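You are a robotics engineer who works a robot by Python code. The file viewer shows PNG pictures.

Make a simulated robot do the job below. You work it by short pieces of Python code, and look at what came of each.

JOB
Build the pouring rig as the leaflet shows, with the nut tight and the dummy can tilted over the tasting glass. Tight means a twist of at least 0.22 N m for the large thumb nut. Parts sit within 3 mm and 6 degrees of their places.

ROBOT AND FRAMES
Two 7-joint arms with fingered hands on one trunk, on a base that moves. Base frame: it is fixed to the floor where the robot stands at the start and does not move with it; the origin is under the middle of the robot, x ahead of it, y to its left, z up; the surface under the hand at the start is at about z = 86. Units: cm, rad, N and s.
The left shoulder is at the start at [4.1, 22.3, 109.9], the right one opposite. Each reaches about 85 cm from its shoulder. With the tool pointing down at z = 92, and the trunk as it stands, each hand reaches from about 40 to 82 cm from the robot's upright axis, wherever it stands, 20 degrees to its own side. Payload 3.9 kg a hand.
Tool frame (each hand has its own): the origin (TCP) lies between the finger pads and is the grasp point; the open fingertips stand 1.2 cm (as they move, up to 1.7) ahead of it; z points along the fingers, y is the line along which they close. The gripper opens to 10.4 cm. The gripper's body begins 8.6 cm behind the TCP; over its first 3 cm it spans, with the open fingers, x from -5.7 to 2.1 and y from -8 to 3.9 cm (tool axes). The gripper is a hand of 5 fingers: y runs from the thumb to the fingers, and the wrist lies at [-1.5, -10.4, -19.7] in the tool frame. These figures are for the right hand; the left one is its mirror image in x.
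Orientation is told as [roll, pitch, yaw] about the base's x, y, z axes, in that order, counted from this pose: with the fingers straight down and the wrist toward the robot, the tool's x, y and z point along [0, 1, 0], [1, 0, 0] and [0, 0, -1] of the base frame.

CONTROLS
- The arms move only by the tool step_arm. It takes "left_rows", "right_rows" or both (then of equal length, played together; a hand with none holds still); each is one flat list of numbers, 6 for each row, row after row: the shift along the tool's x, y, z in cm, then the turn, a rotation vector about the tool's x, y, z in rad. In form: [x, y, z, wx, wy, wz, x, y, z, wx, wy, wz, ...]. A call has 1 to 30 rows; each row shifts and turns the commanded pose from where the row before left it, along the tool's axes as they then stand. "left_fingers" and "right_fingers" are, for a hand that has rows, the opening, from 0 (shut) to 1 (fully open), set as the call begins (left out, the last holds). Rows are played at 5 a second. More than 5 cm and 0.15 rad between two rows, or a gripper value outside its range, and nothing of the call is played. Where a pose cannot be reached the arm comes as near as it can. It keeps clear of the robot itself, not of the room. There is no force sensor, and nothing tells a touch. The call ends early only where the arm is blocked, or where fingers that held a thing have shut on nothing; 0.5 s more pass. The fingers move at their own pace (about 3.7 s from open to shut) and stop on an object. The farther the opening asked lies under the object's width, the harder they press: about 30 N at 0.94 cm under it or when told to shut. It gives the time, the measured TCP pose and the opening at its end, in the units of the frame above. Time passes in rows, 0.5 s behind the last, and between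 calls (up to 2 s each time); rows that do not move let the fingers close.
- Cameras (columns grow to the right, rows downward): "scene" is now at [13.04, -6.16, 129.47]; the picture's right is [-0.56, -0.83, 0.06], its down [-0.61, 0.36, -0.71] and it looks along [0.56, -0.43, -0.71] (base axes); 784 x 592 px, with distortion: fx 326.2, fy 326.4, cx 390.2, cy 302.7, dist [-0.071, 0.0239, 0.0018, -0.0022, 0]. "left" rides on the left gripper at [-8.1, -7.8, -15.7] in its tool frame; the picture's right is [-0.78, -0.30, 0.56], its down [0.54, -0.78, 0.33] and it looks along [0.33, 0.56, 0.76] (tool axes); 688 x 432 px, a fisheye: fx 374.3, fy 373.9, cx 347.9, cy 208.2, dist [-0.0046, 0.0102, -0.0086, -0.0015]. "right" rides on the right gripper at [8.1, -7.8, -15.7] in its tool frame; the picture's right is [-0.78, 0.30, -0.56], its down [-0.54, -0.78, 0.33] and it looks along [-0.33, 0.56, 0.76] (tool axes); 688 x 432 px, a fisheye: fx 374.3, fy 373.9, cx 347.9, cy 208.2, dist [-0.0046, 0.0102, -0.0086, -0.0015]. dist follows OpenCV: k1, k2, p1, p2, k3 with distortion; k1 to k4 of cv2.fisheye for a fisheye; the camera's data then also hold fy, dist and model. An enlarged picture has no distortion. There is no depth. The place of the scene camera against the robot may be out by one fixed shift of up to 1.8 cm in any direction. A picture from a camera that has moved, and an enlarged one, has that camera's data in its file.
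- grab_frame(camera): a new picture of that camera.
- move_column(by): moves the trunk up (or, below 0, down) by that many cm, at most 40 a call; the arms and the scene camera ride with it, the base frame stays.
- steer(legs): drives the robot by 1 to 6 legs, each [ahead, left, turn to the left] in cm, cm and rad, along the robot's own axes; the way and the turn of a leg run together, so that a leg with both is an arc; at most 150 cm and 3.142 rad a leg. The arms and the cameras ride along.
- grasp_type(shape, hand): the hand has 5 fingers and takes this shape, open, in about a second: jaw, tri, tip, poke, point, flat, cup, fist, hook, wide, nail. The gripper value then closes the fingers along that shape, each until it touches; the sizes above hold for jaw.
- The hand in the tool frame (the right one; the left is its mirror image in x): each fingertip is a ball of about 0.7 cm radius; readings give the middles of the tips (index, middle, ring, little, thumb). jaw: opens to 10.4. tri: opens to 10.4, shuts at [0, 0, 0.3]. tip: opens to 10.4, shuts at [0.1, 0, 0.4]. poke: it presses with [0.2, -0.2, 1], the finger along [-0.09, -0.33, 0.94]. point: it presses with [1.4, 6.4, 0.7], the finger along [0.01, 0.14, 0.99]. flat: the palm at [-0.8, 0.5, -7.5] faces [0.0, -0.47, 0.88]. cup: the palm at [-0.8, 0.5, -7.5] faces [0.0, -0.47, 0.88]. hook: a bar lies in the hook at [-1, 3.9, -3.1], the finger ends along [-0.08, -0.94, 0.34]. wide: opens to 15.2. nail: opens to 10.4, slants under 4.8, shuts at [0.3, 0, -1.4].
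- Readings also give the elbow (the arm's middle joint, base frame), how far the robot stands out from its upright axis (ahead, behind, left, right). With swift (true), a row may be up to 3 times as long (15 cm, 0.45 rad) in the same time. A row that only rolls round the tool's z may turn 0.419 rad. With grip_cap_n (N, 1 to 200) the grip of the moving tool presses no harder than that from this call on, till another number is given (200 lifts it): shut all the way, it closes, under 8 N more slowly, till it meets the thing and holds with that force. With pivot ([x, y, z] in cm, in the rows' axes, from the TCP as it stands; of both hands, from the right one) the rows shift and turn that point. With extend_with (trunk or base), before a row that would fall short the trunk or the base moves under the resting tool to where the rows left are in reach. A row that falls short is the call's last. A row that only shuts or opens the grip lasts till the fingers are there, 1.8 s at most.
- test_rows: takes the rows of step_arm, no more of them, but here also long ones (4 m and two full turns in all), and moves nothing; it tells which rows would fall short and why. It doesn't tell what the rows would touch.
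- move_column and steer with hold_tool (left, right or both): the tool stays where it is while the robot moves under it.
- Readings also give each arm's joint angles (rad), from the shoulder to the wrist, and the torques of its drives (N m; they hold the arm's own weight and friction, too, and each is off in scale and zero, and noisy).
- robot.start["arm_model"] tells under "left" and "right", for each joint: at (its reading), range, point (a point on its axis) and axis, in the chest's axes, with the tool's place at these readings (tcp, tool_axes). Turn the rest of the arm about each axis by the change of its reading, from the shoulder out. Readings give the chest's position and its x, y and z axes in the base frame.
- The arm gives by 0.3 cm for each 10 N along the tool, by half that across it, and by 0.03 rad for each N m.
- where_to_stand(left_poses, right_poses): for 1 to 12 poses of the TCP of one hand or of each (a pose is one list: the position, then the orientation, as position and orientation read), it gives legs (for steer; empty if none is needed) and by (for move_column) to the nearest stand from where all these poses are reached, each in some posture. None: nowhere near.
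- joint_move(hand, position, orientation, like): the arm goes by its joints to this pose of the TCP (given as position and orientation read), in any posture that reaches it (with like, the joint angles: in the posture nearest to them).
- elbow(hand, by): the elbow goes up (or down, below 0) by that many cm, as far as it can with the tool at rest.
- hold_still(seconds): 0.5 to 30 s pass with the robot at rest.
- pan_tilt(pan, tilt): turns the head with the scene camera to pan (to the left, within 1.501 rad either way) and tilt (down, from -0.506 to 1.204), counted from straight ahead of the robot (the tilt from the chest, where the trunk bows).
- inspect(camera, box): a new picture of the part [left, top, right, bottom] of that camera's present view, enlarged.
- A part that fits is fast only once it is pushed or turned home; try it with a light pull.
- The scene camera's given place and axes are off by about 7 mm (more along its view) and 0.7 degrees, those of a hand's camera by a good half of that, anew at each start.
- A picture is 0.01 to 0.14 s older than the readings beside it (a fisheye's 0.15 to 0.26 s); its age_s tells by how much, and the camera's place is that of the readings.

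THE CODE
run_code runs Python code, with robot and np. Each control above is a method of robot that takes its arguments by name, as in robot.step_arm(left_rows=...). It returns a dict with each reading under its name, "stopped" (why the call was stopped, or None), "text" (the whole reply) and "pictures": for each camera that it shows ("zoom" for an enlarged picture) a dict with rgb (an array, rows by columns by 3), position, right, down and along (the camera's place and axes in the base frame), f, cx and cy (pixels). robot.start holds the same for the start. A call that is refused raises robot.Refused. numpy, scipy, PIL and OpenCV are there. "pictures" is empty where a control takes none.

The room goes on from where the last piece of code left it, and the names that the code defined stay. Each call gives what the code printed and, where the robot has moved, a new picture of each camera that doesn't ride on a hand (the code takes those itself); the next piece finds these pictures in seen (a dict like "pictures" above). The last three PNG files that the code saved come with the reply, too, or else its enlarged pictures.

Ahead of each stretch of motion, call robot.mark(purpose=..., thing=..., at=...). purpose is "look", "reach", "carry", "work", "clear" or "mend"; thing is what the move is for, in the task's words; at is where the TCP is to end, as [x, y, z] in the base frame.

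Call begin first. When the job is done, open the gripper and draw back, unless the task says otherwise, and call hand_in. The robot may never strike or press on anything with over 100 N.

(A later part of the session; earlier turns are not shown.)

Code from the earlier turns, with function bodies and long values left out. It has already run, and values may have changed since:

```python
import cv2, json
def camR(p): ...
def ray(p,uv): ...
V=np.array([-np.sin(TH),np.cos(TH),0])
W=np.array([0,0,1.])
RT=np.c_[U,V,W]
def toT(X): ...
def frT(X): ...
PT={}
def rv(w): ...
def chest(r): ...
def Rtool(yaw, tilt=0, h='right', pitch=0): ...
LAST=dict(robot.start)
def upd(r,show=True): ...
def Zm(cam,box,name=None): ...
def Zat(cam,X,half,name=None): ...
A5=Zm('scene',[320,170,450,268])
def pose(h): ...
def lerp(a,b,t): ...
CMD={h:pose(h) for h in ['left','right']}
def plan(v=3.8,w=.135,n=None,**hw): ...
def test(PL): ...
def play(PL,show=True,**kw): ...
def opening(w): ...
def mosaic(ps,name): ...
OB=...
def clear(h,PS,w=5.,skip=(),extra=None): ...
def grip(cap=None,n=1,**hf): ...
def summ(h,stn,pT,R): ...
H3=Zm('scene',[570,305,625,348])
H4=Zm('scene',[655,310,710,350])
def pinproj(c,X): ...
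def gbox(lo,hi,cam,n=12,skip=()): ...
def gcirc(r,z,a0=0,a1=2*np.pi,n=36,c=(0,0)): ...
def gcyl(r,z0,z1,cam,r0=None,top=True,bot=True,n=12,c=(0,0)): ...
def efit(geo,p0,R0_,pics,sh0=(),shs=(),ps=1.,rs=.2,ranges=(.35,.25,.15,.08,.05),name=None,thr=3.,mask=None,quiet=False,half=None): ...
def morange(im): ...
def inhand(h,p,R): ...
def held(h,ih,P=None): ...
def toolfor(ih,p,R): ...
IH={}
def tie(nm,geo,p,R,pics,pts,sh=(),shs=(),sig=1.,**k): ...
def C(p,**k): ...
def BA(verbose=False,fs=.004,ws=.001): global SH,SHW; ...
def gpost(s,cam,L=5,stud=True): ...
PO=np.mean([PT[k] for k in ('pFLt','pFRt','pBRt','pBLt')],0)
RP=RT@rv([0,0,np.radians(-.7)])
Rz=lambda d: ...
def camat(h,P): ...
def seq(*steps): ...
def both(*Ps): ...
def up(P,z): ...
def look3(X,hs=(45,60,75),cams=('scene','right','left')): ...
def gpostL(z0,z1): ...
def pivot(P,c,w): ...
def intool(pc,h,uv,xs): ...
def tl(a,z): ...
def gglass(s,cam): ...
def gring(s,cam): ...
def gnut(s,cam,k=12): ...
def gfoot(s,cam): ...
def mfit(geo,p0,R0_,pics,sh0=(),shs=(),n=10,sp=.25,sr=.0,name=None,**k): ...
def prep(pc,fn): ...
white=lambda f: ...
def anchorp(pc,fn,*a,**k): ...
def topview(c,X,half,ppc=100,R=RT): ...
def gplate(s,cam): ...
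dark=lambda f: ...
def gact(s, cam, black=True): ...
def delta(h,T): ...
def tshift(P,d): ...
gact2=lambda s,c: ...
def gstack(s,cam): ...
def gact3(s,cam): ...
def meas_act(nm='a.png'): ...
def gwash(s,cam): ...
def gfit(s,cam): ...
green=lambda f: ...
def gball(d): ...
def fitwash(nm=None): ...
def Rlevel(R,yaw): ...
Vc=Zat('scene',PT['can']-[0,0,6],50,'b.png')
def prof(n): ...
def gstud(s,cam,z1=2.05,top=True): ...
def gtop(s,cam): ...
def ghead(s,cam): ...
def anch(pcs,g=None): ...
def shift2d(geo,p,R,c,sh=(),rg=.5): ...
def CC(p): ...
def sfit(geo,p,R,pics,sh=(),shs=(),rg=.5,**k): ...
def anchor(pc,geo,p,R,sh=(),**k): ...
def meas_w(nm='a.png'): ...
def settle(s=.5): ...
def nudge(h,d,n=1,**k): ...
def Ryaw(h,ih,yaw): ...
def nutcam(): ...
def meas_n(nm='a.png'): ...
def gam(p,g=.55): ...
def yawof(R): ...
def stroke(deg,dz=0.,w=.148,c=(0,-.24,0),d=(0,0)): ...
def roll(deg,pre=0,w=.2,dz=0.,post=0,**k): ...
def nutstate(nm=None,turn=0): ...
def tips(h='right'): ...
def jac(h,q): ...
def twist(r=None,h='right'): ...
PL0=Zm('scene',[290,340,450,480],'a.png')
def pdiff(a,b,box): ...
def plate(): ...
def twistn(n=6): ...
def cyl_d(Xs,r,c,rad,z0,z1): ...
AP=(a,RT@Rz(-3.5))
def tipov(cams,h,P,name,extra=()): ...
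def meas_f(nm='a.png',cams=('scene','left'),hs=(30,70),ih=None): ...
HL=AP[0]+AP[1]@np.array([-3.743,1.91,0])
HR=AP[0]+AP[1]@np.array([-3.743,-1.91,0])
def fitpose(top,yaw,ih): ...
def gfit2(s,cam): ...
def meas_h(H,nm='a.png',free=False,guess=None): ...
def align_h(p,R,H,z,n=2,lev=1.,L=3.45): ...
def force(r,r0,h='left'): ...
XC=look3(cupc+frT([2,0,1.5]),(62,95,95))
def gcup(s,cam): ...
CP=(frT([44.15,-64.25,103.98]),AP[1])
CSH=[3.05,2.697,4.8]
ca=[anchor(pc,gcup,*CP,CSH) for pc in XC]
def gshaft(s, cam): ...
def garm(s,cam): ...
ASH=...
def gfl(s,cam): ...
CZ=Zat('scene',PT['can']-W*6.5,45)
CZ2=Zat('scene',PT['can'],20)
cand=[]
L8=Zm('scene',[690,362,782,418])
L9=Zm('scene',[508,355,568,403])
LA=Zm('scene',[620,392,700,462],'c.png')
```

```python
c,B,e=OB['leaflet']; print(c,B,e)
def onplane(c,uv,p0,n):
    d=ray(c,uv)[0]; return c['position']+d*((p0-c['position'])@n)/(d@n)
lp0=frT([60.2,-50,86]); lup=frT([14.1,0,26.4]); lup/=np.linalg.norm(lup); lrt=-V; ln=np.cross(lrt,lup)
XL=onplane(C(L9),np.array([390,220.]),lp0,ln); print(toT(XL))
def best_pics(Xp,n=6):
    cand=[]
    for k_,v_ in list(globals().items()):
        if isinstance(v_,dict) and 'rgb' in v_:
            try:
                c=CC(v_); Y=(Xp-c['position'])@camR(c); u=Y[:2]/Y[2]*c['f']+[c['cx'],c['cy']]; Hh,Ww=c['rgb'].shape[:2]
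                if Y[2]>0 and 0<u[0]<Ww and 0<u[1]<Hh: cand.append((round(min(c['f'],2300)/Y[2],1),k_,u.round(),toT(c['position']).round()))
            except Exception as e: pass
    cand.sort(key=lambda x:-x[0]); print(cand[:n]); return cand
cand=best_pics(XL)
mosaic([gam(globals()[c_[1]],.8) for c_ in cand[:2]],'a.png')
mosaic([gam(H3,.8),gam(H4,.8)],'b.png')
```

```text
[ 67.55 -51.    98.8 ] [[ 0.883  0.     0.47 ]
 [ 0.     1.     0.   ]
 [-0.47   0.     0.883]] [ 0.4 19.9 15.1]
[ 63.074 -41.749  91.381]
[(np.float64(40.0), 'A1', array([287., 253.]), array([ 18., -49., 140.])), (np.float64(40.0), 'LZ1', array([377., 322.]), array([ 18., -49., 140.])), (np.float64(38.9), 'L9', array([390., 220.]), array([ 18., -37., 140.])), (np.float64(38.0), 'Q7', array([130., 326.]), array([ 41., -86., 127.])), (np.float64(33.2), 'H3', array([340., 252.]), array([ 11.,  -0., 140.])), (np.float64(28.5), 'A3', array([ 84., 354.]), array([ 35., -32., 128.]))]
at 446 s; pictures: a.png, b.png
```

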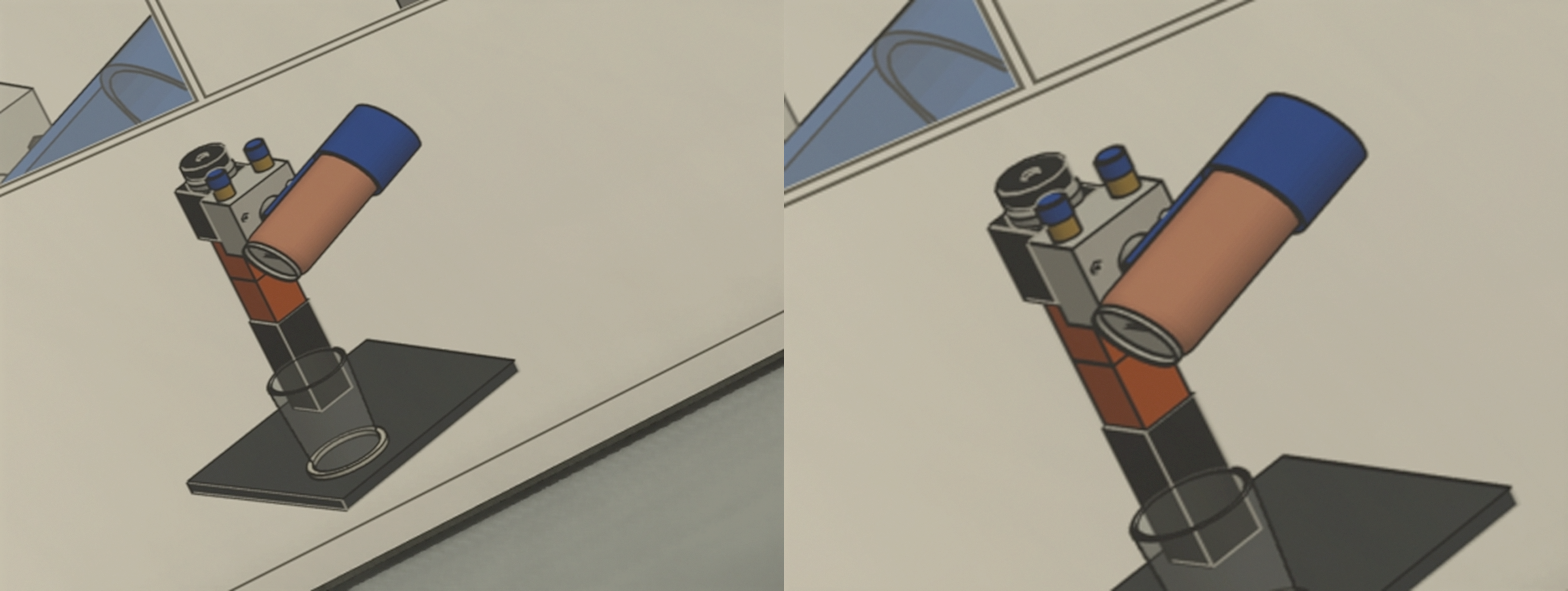

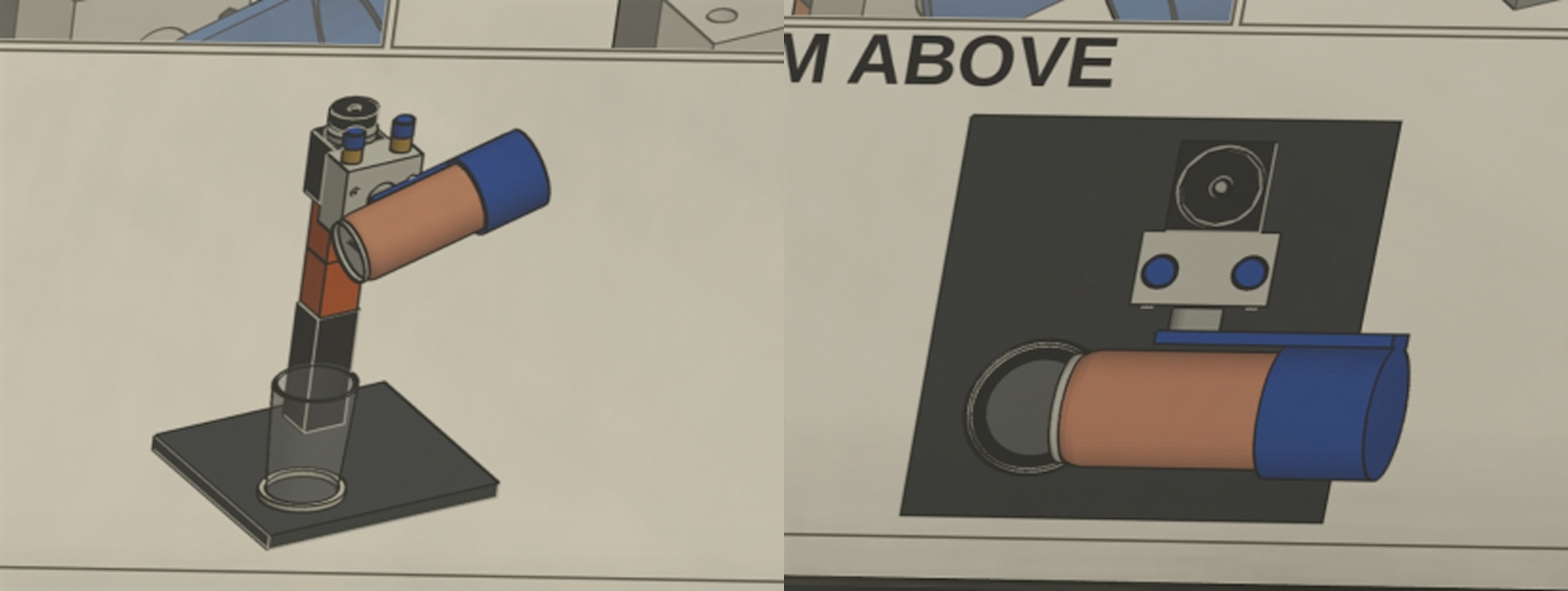

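```python
def rect(pc,Xc,w,h,ppc):
    c=CC(pc); xs=(np.arange(int(w*ppc))/ppc-w/2); ys=(np.arange(int(h*ppc))/ppc-h/2); G=Xc+xs[None,:,None]*lrt-ys[:,None,None]*lup
    uv=pinproj(c,G).astype(np.float32); return cv2.remap(c['rgb'],uv[...,0],uv[...,1],cv2.INTER_CUBIC)
RI=rect(L9,XL-lup*1.0,10,9.5,100); RI=(255*(RI/255.)**.8).astype(np.uint8); mosaic([RI],'a.png')
print(OB['plate'])
pz=OB['plate'][0][2]+OB['plate'][2][2]
for uv in [(105,211),(279,548),(650,312)]:
    Xw=onplane(C(PL0),np.array(uv,float),np.array([0,0,86.85]),W); print(RP.T@(Xw-PO))
XA=onplane(C(LA),np.array([380,280.]),lp0,ln); RA=rect(LA,XA,10,8,100); RA=(255*(RA/255.)**.7).astype(np.uint8); mosaic([RA],'b.png')
```

```text
(array([ 48.55, -63.5 ,  86.05]), array([[1., 0., 0.],
       [0., 1., 0.],
       [0., 0., 1.]]), array([9.05, 9.2 , 1.05]))
[  3.073  10.994 -23.816]
[-14.806  11.018 -23.816]
[-14.83   -6.894 -23.816]
at 446 s; pictures: a.png, b.png
```

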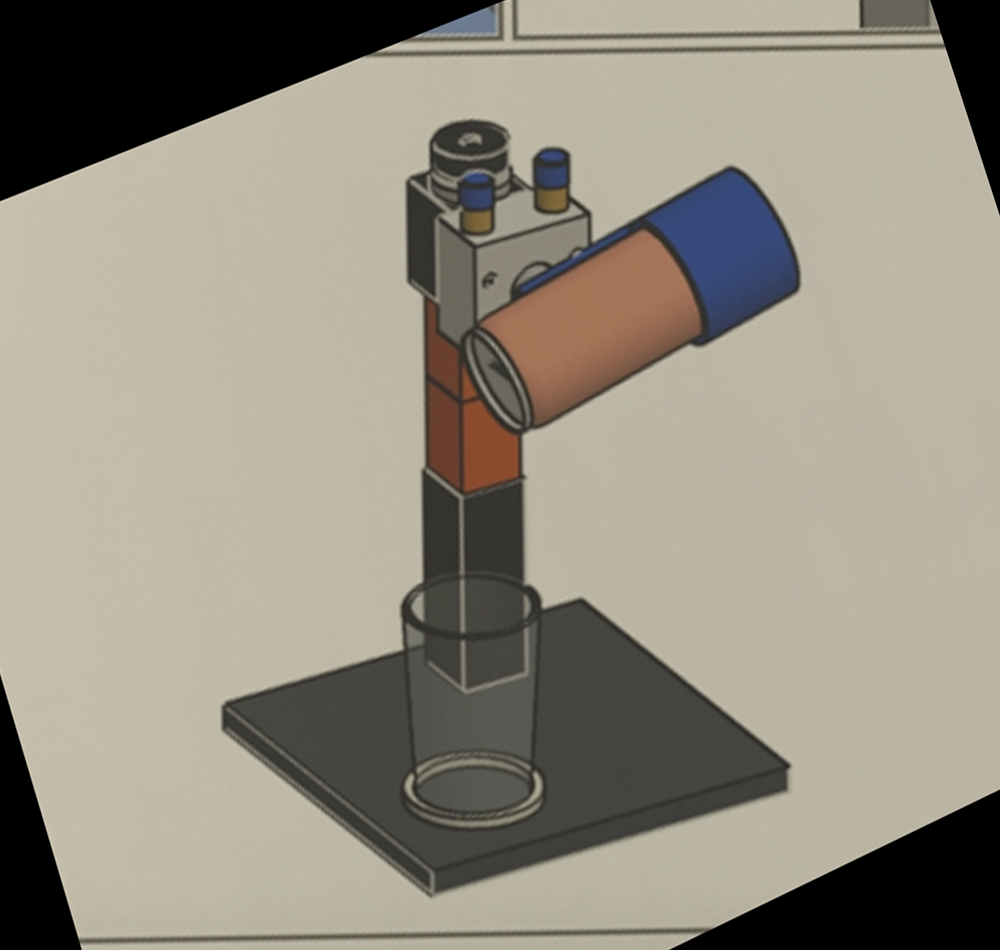

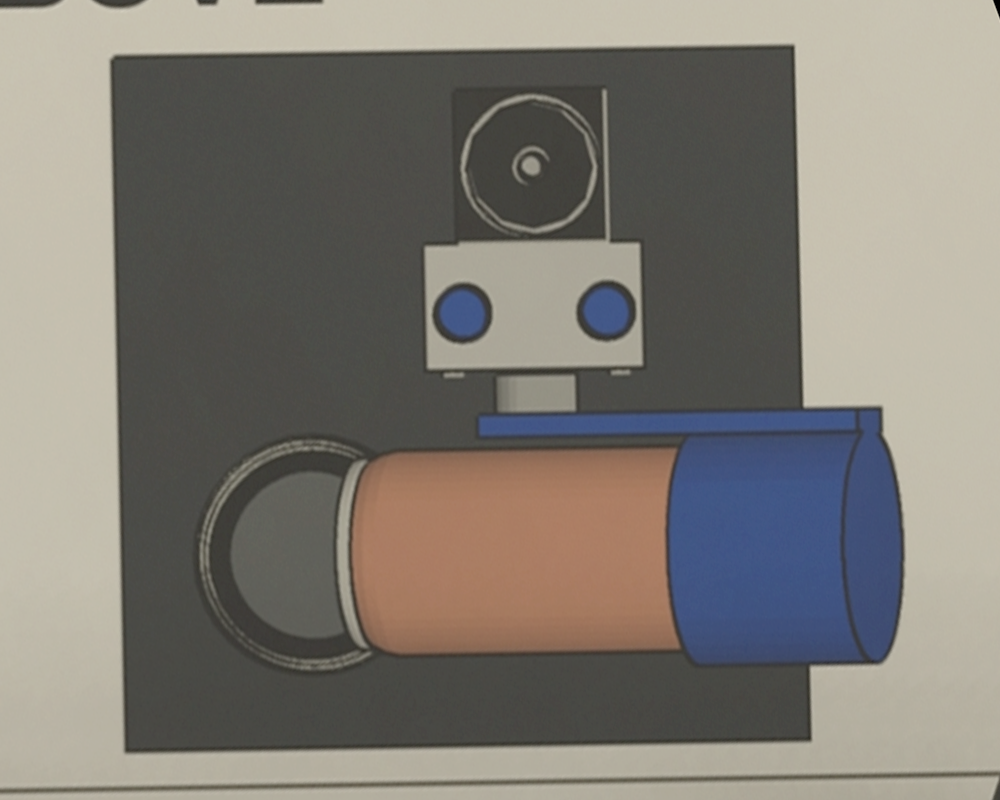

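```python
P3_=np.array([[3.1,11.05,86.85],[-14.85,11.05,86.85],[-14.85,-6.9,86.85],[3.1,-6.9,86.85],[-3.743,1.91,113.3],[-3.743,-1.91,113.3],[0,0,113.0],[-5.24,2.89,110.87],[-5.24,-2.89,110.87],[-1.95,2.89,110.87]])
p2_=np.array([[224,707],[433,870],[788,765],[582,600],[477,181],[552,157],[470,139],[476,246],[590,213],[439,217]],float)
Mx=np.linalg.lstsq(np.c_[P3_,np.ones(10)],p2_,rcond=None)[0]; print(np.c_[P3_,np.ones(10)]@Mx-p2_)
def cr(ang,pts): return np.c_[np.array([-10.0,0,108.28])+np.array(pts)@rv([-np.radians(ang),0,0]).T,np.ones(len(pts))]@Mx
th=np.linspace(0,2*np.pi,60); circ=lambda r_,z:np.c_[r_*np.cos(th),r_*np.sin(th),np.full(60,z)]
im=RI.copy()
for r_,z in ((3.05,-4.3),(3.05,-9.1),(2.45,4.9)):
    for q_ in cr(105,circ(r_,z)): cv2.circle(im,(int(round(q_[0])),int(round(q_[1]))),1,(0,255,255),-1)
mosaic([cv2.resize(im[100:500,380:850],None,fx=2,fy=2,interpolation=cv2.INTER_CUBIC)],'a.png')
outs=[]
for ang in (0,90,180,270):
    im=cv2.resize(RI[315:445,445:555],None,fx=3.5,fy=3.5,interpolation=cv2.INTER_CUBIC)
    tb=np.array([[-.6,-.6,4.65],[1.6,-.6,4.65],[1.6,.6,4.65],[-.6,.6,4.65]])@rv([0,0,np.radians(ang)]).T
    cv2.polylines(im,[((cr(105,tb)-[445,315])*3.5).astype(np.int32)],True,(255,0,0),1); cv2.polylines(im,[((cr(105,circ(2.45,4.9))-[445,315])*3.5).astype(np.int32)],True,(0,255,255),1); cv2.putText(im,str(ang),(5,25),0,.8,(255,255,0),2); outs.append(im)
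from PIL import Image
Image.fromarray(np.hstack(outs)).save('b.png')
Image.fromarray(cv2.resize(RI[315:445,445:555],None,fx=6,fy=6,interpolation=cv2.INTER_CUBIC)).save('c.png')
```

```text
[[ 0.924 -0.604]
 [-0.413  0.404]
 [ 0.66  -0.517]
 [-1.003  0.475]
 [-0.205 -2.134]
 [ 0.572 -0.675]
 [ 1.478  0.476]
 [-0.536  1.581]
 [ 0.121  0.474]
 [-1.598  0.52 ]]
at 446 s; pictures: a.png, b.png, c.png
```

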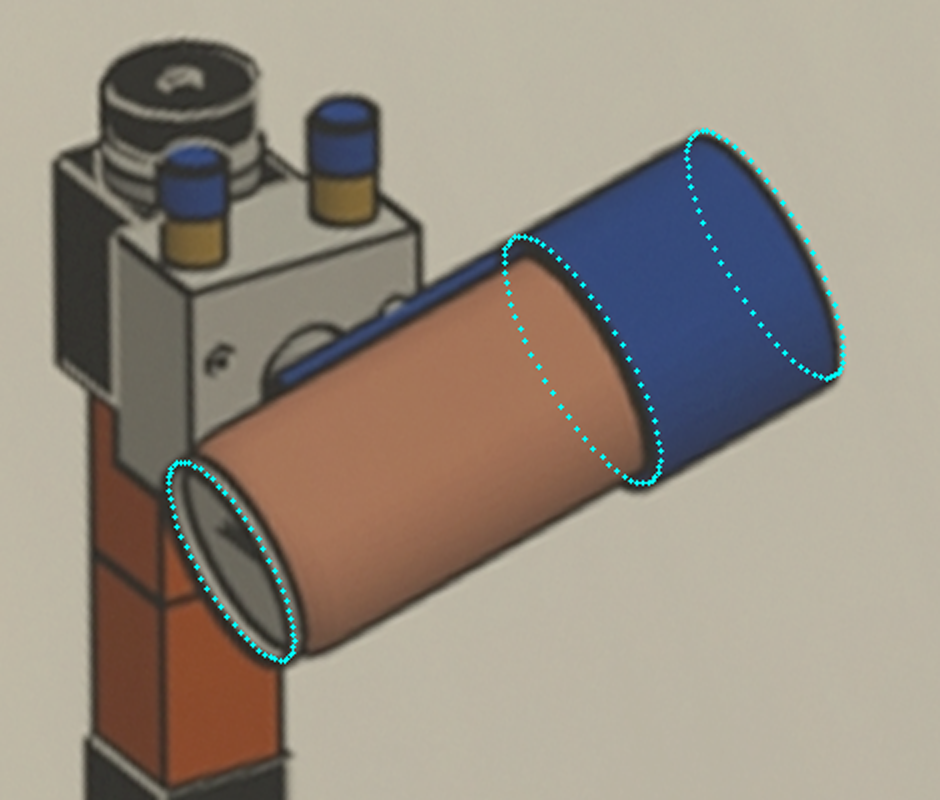

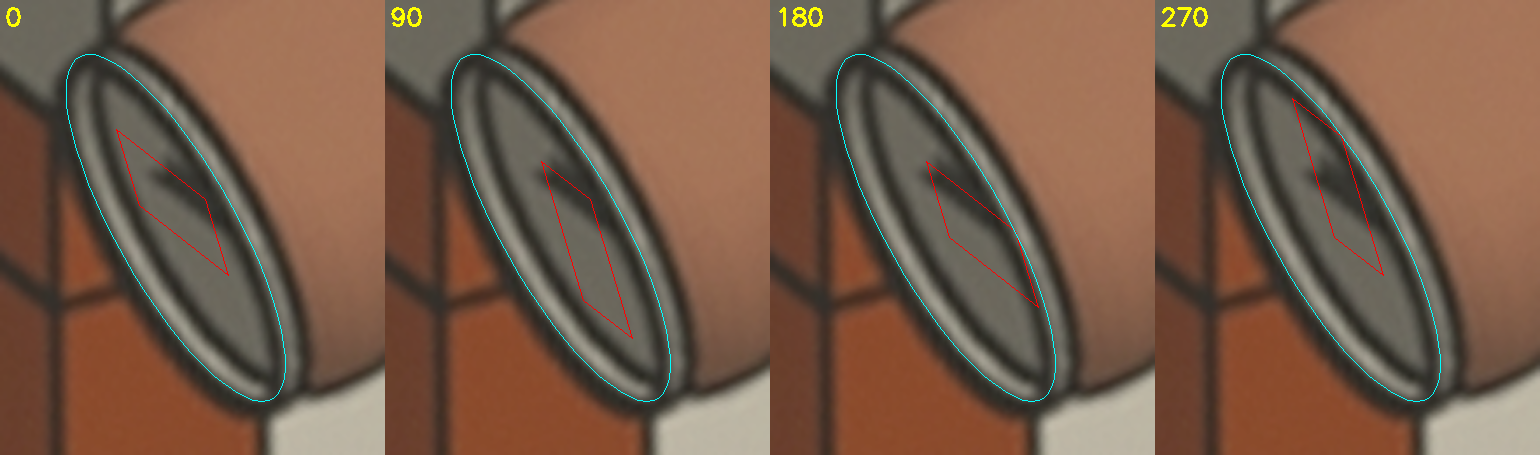

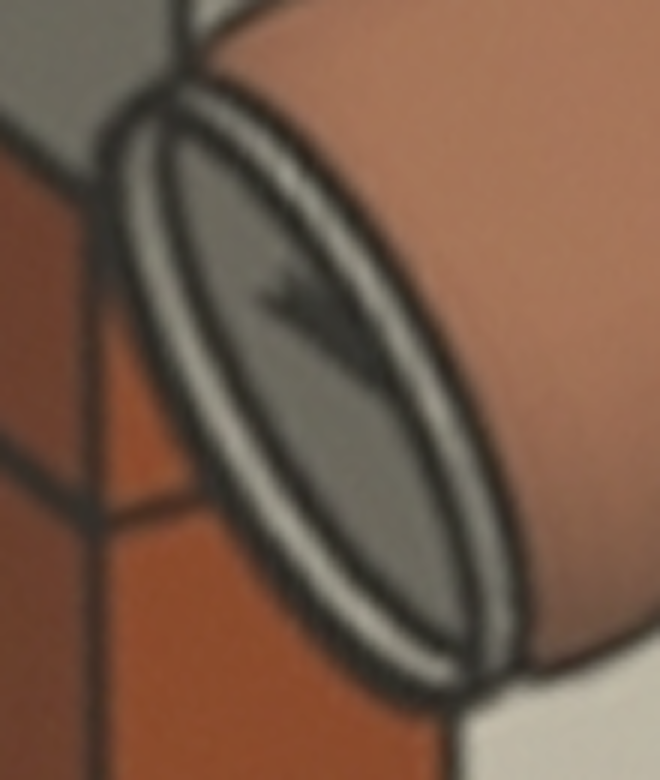

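```python
def gcan(s,cam): return gcyl(s[0],-s[1]+.75,-1.3,cam,top=False,bot=False,n=16)+gcirc(s[2],0,n=30)+gcyl(s[3],-s[1],-s[1]+.1,cam,top=False,n=1)
KSH=[2.65,13.4,2.45,2.35]
pk,Rk,sk=sfit(gcan,PT['can'],RT,[Vc],KSH,[.01,.1,.05,.1],rs=.005,name='a.png',ranges=(.2,.12,.08,.05))
for pc,uvs in ((A5,[(433,88),(503,92)]),(Vc,[(360,139),(418,160)])):
    a_,b_=[onplane(C(pc),np.array(uv,float),np.array([0,0,99.2]),W) for uv in uvs]; d=toT(b_-a_); print(d,np.degrees(np.arctan2(d[1],d[0])))
OB['fr']=(toT(HR)+[0,0,1.2],np.eye(3),np.array([.65,.65,1.25])); print({k:OB[k] for k in ('act','can','cup','head','wall','glass')})
for yaw in (-90,-105,-115): clear('left',[(frT([44.15,-64.25,111.4]),Rtool(yaw))],7,skip=('cup',))
for yaw in (0,-15,-30): clear('left',[(frT([75.45,2.6,97.7]),Rtool(yaw))],7.6,skip=('can',))
P=CMD['left']; GC=(frT([75.45,2.6,97.75]),Rtool(-14))
PL=plan(left=[up(P,3.3)+(2,),(frT([54,-42,117.5]),Rtool(-55),10),(GC[0]+frT([-1,-2,8]),Rtool(-16),3),up(GC,3.6)]); PL['left']+=[PL['left'][-1]]*2
clear('left',PL['left'][:3],1.9); clear('left',PL['left'][2:],7.6); r=test(PL); print([toT(x[0]).round(1).tolist() for x in PL['left'][:5]])
```

```text
fit T [75.723  2.551 99.305] axis z [-0.001  0.003  1.   ] yaw 0.00 shape [ 2.646 13.421  2.469  2.443] sd [0.226 0.153 0.151 0.002 0.003 0.005] inl [(70, 82)]
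[-0.12  -2.252  0.   ] -93.05604328468475
[-0.237 -2.2    0.   ] -96.13609199325707
{'act': (array([66.1 ,  4.4 , 92.75]), array([[1., 0., 0.],
       [0., 1., 0.],
       [0., 0., 1.]]), array([1.6 , 1.6 , 6.75])), 'can': (array([75.7,  2.4, 92.7]), array([[1., 0., 0.],
       [0., 1., 0.],
       [0., 0., 1.]]), array([2.7, 2.7, 6.7])), 'cup': (array([ 44.35, -64.9 , 101.4 ]), array([[1., 0., 0.],
       [0., 1., 0.],
       [0., 0., 1.]]), array([3.15, 3.1 , 2.4 ])), 'head': (array([ 51.9 , -65.  , 107.95]), array([[1., 0., 0.],
       [0., 1., 0.],
       [0., 0., 1.]]), array([4.4 , 3.  , 2.95])), 'wall': (array([ 87.5, -15. , 115. ]), array([[1., 0., 0.],
       [0., 1., 0.],
       [0., 0., 1.]]), array([ 2.5, 85. , 35. ])), 'glass': (array([ 44.35, -58.75,  90.75]), array([[1., 0., 0.],
       [0., 1., 0.],
       [0., 0., 1.]]), array([3.05, 3.05, 5.75]))}
left clear {'head': (1.79, 0, [0.9, 4.2, 0.4]), 'nut': (3.88, 0, [4.3, 2.2, -3.9]), 'fl': (2.14, 0, [4.1, -0.2, -4.3]), 'fr': (1.33, 0, [4.3, 2.2, -3.9])}
left clear {'head': (2.11, 0, [-0.0, -4.2, 0.2]), 'nut': (4.48, 0, [4.1, -0.2, -4.3]), 'fl': (2.59, 0, [4.1, -0.2, -4.3]), 'fr': (1.8, 0, [4.3, 2.2, -3.9])}
left clear {'head': (1.43, 0, [-0.0, -4.2, 0.2]), 'nut': (4.66, 0, [4.1, -0.2, -4.3]), 'fl': (3.09, 0, [4.1, -0.2, -4.3]), 'fr': (2.09, 0, [4.1, -0.2, -4.3])}
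left clear {'wall': (3.05, 0, [-1.0, 5.5, -3.4]), 'act': (1.96, 0, [-0.2, -4.8, -2.0])}
left clear {'wall': (2.98, 0, [1.0, 5.5, -3.4]), 'act': (2.04, 0, [-0.2, -4.8, -2.0])}
left clear {'wall': (3.29, 0, [1.0, 5.5, -3.4]), 'act': (2.47, 0, [-0.2, -4.8, -2.0])}
left clear {'post': (3.77, 0, [0.9, 1.6, 0.4]), 'stud': (2.75, 0, [0.9, 1.6, 0.4]), 'head': (3.07, 0, [0.9, 1.6, 0.4]), 'nut': (1.51, 0, [0.9, 1.6, 0.4]), 'fl': (1.41, 0, [-0.0, -1.6, 0.2]), 'fr': (0.93, 0, [-0.0, -1.6, 0.2])}
left clear {'wall': (2.97, 20, [1.0, 5.5, -3.4]), 'stud': (2.82, 0, [0.9, 4.5, 0.4]), 'act': (2.94, 20, [-0.0, -4.5, 0.2]), 'can': (1.28, 22, [-0.9, 4.5, 0.4]), 'head': (4.88, 0, [0.9, 4.5, 0.4]), 'nut': (2.76, 0, [0.9, 4.5, 0.4]), 'fl': (3.07, 0, [-0.9, 4.5, 0.4]), 'fr': (2.97, 0, [-0.9, 4.5, 0.4])}
25 every row is in reach
left fingertips at the last pose, as now bent (base frame): [[74.0, -17.8, 100.9], [74.5, -16.0, 101.0], [74.4, -14.1, 107.9], [74.9, -13.0, 108.5], [72.5, -15.9, 101.1]]
[[50.8, -66.5, 115.1], [51.1, -64.1, 116.7], [51.6, -60.4, 116.9], [52.1, -56.7, 117.0], [52.6, -53.0, 117.1]]
at 446 s; pictures: scene, a.png
```

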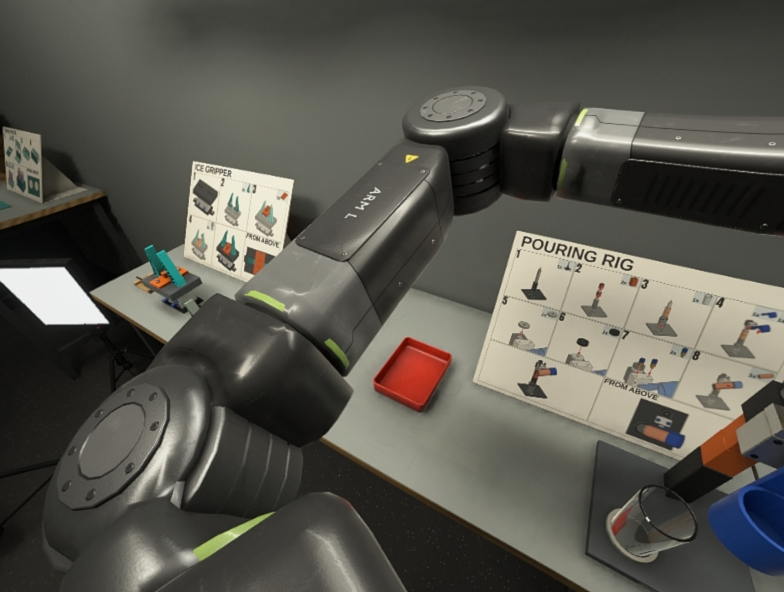

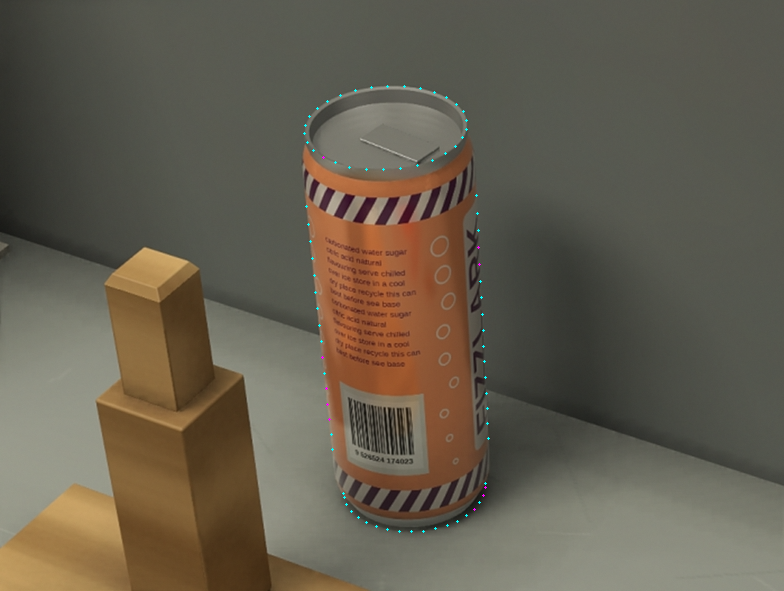

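```python
robot.mark(purpose='clear',thing='second fitting',at=up(P,3)[0].tolist())
play({'left':[up(P,-.2)]*4+[up(P,.6),PL['left'][0],(PL['left'][0][0]+frT([.1,.8,1.3]),PL['left'][0][1])]},left_fingers=opening(2.0),grip_cap_n=12)
robot.mark(purpose='reach',thing='dummy can',at=GC[0].tolist())
play({'left':PL['left'][1:]},left_fingers=opening(7.6))
KSH=[2.648,13.42,2.47,2.4]; K0=frT([75.6,2.55,99.38])
X=look3(K0-W*2,(45,110),('scene','left'))
def gcantop(s,cam): return gcirc(s[2],0,n=40)+gcyl(s[0],-6,-1.3,cam,top=False,bot=False,n=8)
p1,R1,_=sfit(gcantop,K0,RT,X[1:],KSH,[.005]*4,ps=.3,rs=.005,rg=.8); ihm=inhand('left',p1,R1)[0]; ihc=ihm-[.12,.11,.21]; print(ihm,tips('left'))
ca=[anchor(pc,gcantop,K0,RT,KSH,rg=.8) for pc in X]; Rl=pose('left')[1]; tipov(ca,'left',(K0-Rl@ihc,Rl),'a.png')
XR=Zat('right',(HL+HR)/2+W*1.5,70,'b.png')
```

```text
left T [ 50.426 -65.829 116.66 ] err [-0.45  -0.086  0.304] [-0.003 -0.005 -0.002] w 2.09 q [1.95, 0.377, -1.573, 1.616, 1.602, -1.11, 0.525] chest z 121.29
left T [ 75.422   2.485 101.34 ] err [-0.028 -0.115 -0.01 ] [-0.002 -0.005 -0.005] w 7.66 q [1.634, 1.562, -1.628, 1.192, 1.714, -0.923, -0.232] chest z 121.53
fit T [76.045  2.652 99.223] axis z [ 0.002 -0.     1.   ] yaw 0.00 shape [ 2.649 13.42   2.468  2.4  ] sd [0.021 0.012 0.037 0.002 0.003 0.005] inl [(52, 56)]
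[0.317 0.552 2.12 ] [[-0.82, 4.56, 0.39], [0.72, 4.47, 0.46], [0.03, -4.67, 0.28]]
fit T [75.598  2.482 99.397] axis z [0.    0.001 1.   ] yaw -0.00 shape [ 2.648 13.42   2.47   2.4  ] sd [0.035 0.024 0.025 0.002 0.002 0.002] inl [(48, 56)]
fit T [75.882  2.571 99.427] axis z [-0.002 -0.001  1.   ] yaw -0.00 shape [ 2.648 13.42   2.47   2.4  ] sd [0.019 0.013 0.028 0.002 0.002 0.002] inl [(34, 56)]
at 454 s; pictures: scene, a.png, b.png
```

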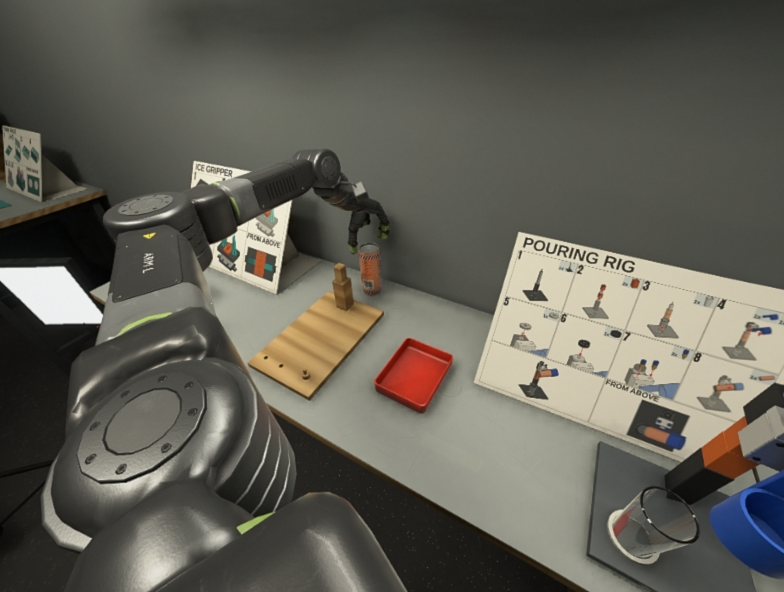

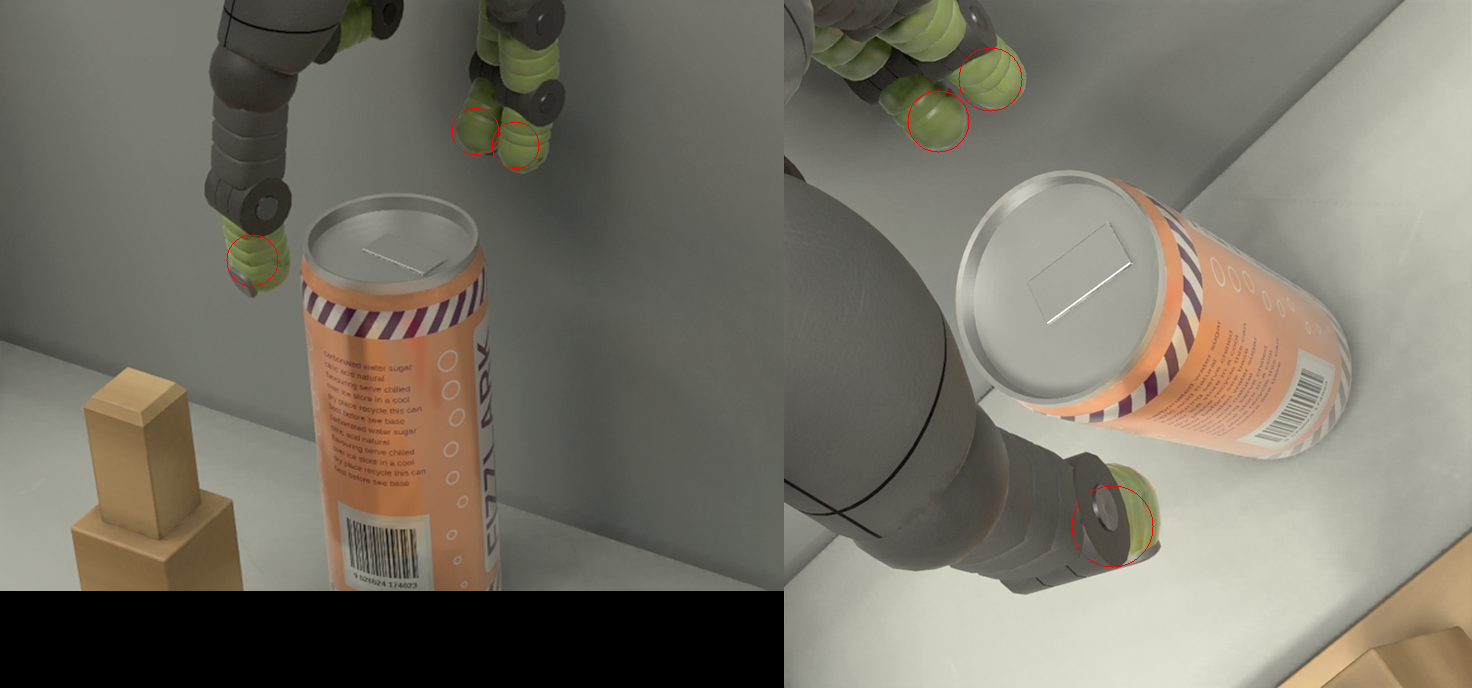

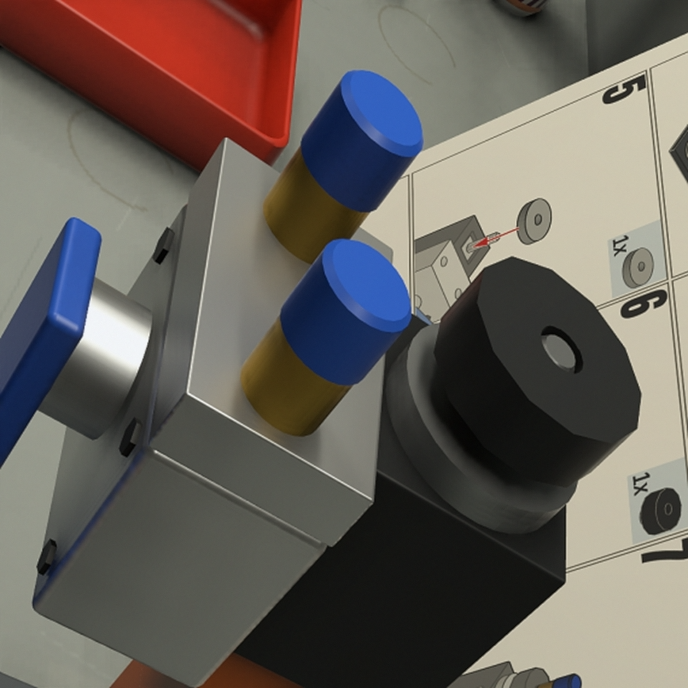

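```python
d=Rl@(np.array([.27,.42,1.9])-np.array([0,.03,-1.55])); P=CMD['left']; dT=toT(d)
PS=[(P[0]+frT(dT*np.array([a_,a_,b_])),P[1]) for a_,b_ in ((.5,.12),(.9,.4),(1,.72),(1,.93),(1,1),(1,1))]
play({'left':PS}); REFC=dict(LAST)
grip(12,1,left=0)
def meas_c(nm='a.png',ih=None,cams=('scene','left')):
    ih=ih or IH['left']; p0,R0_=held('left',ih); X=look3(p0-W*5,(50,110),cams)
    def g(s,cam): return gcirc(s[2],0,n=40)+gcyl(s[0],-12.5,-1.3,cam,top=False,bot=False,n=16)
    p,R,_=sfit(g,p0,R0_,X[-1:],KSH,[.005]*4,ps=.3,rs=.05,rg=.7,ranges=(.2,.1,.06,.04)); o=inhand('left',p,R); print('in hand',o[0],'axis',o[1][:,2],tips('left'),LAST['left_grip_width'])
    mosaic([gam(x,.8) for x in X],nm); return o,X
IH['left']=(np.array([.1,0,-1.35]),pose('left')[1].T@RT); o,X=meas_c(); print(force(LAST,REFC))
```

```text
left T [75.566  2.647 98.07 ] err [-0.344 -0.111  0.168] [-0.003 -0.014 -0.006] w 7.69 q [1.557, 1.548, -1.669, 1.168, 1.784, -0.81, -0.271] chest z 121.52
left w 4.4 T [75.781  2.455 98.05 ] tips [[-0.89, 2.85, 0.44], [0.99, 2.92, 0.32], [0.04, -3.19, 0.31]] dt 2.2
fit T [75.981  2.646 99.21 ] axis z [ 0.002 -0.001  1.   ] yaw 0.00 shape [ 2.648 13.42   2.47   2.4  ] sd [0.022 0.011 0.034 0.002 0.003 0.05 ] inl [(48, 72)]
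in hand [ 0.233  0.147 -1.16 ] axis [-0.001  0.003 -1.   ] [[-0.89, 2.85, 0.44], [0.99, 2.92, 0.32], [0.04, -3.19, 0.31]] 4.4
[-3.2  0.4  1.5]
at 457 s; pictures: scene, a.png
```

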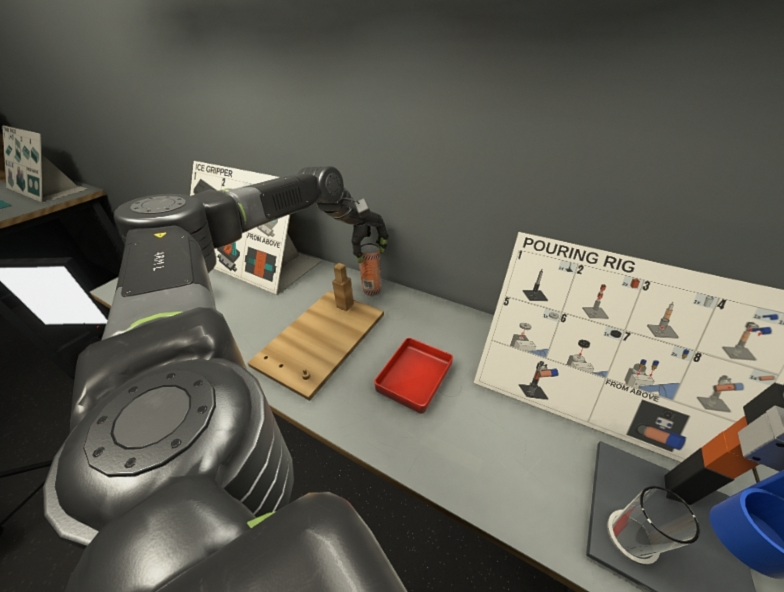

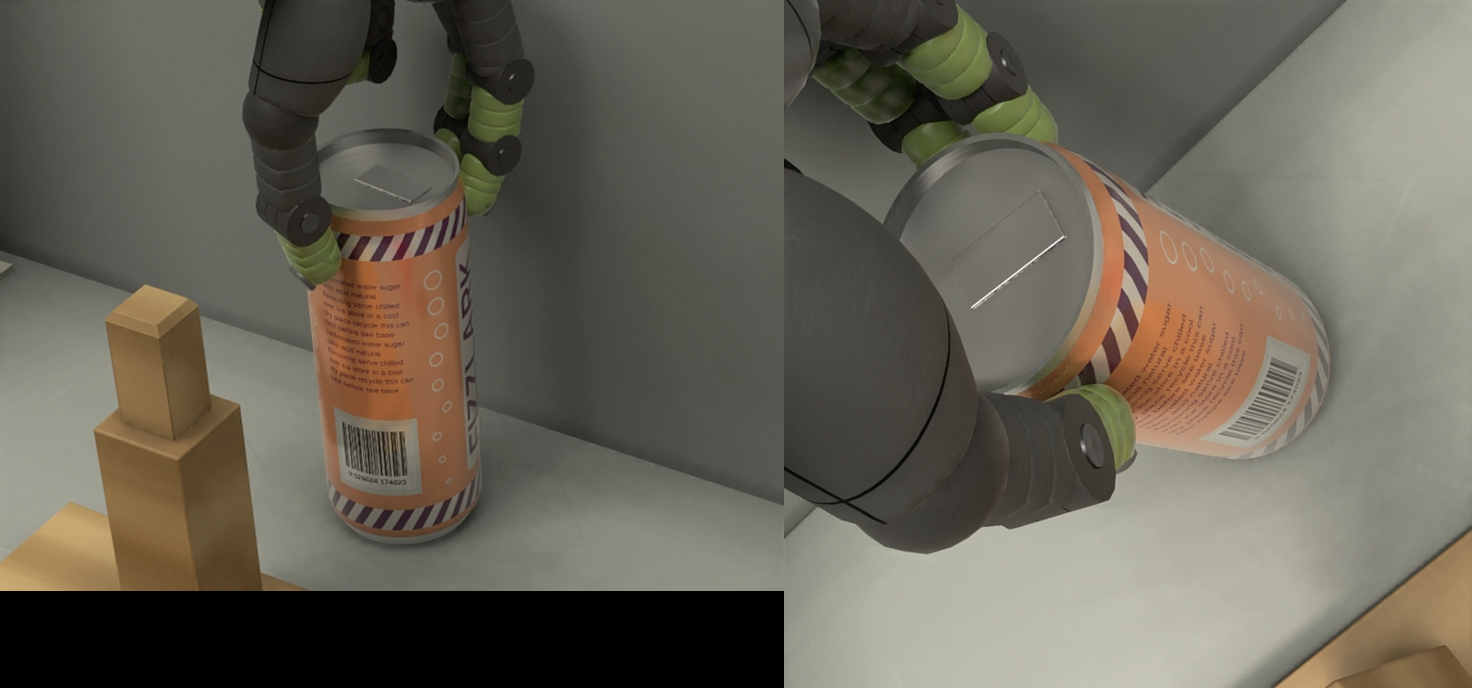

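```python
IH['left']=o
robot.mark(purpose='carry',thing='dummy can',at=(CP[0]+W*7.8).tolist())
P=CMD['left']; play({'left':[up(P,z) for z in (.25,.7,1.3,1.8,2.0,2.0)]})
o,X=meas_c(); print(force(LAST,REFC))
IH['left']=(o[0]-np.array([.12,.11,.21]),o[1]); OB.pop('can'); OB['cup']=(np.array([44.15,-64.25,101.58]),np.eye(3),np.array([3.05,3.05,2.4]))
T2=fitpose(CP[0]+frT([-.5+.2,-.2,13.42+1.0]),-103,IH['left']); P=CMD['left']
PL=plan(v=3.2,w=.11,left=[(P[0]+frT([-2,-9,4]),Rtool(-22),5),(frT([52,-28,114]),Rtool(-60),10),(T2[0]+frT([-.8,8,.8]),T2[1],4),T2]); PL['left']=PL['left'][:-1]+[lerp(PL['left'][-2],T2,.7),T2,T2,T2]
ex=np.array([[0,0,z,2.65] for z in (1.3,4,6.7,9.4)])
clear('left',PL['left'],5.,extra=ex); r=test(PL); print([toT(x[0]).round(1).tolist() for x in PL['left'][-8:]])
```

```text
left T [75.749  2.498 99.93 ] err [-0.161 -0.26   0.028] [-0.001 -0.001 -0.005] w 4.43 q [1.59, 1.546, -1.628, 1.168, 1.74, -0.888, -0.248] chest z 121.61
fit T [ 75.811   2.656 101.19 ] axis z [-0.003  0.011  1.   ] yaw 0.00 shape [ 2.648 13.42   2.471  2.4  ] sd [0.022 0.011 0.034 0.002 0.003 0.05 ] inl [(48, 72)]
in hand [ 0.166  0.022 -1.26 ] axis [ 0.009 -0.004 -1.   ] [[-0.89, 2.85, 0.44], [0.99, 2.92, 0.32], [0.04, -3.19, 0.31]] 4.43
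[-3.9  0.5  2.7]
left clear {'table': (2.76, 0, [0.0, 0.0, 9.4]), 'wall': (3.31, 0, [1.0, 5.0, -3.4]), 'act': (3.98, 0, [-0.1, -3.5, -0.9]), 'board': (4.65, 0, [0.0, 0.0, 9.4]), 'head': (0.96, 29, [0.0, 0.0, 9.4]), 'cup': (0.9, 29, [0.0, 0.0, 9.4]), 'fl': (3.51, 26, [0.0, 0.0, 6.7]), 'fr': (3.35, 29, [0.0, 0.0, 4.0])}
30 every row is in reach
left fingertips at the last pose, as now bent (base frame): [[23.6, -75.4, 116.5], [25.2, -76.3, 116.6], [28.1, -74.0, 123.5], [29.2, -74.6, 124.0], [27.2, -70.5, 116.7]]
[[43.7, -54.7, 117.4], [43.3, -57.8, 117.5], [43.4, -60.9, 117.3], [43.7, -63.3, 117.0], [43.8, -64.2, 117.0], [43.8, -64.5, 116.9], [43.8, -64.5, 116.9], [43.8, -64.5, 116.9]]
at 458 s; pictures: scene, a.png
```

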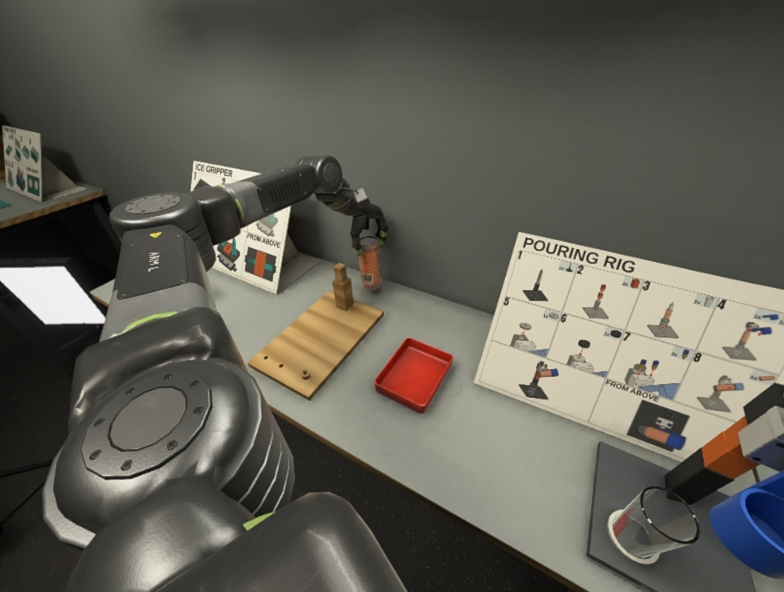

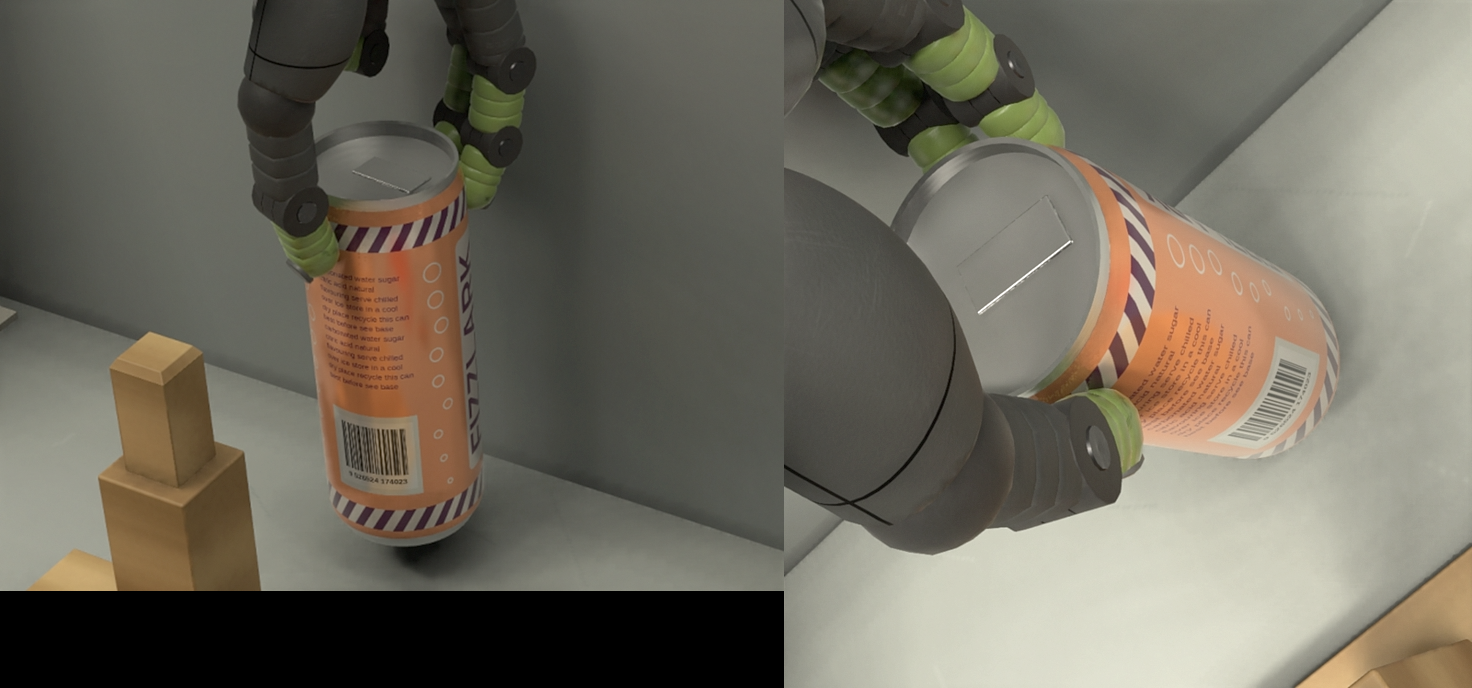

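```python
upd(robot.pan_tilt(pan=-.15,tilt=.7),False)
play(PL); REF=dict(LAST)
X=look3(CP[0]+W*4,(75,120)); mosaic([gam(x,.8) for x in X],'a.png')
X2=look3(CP[0]+W*.5,(36,62)); mosaic([gam(x,.8) for x in X2],'b.png')
```

```text
left T [ 43.364 -64.466 117.22 ] err [-0.436  0.056  0.291] [-0.002 -0.002 -0.004] w 4.43 q [1.841, 0.387, -1.405, 1.676, 1.845, -1.157, -0.033] chest z 121.61
at 467 s; pictures: scene, a.png, b.png
```

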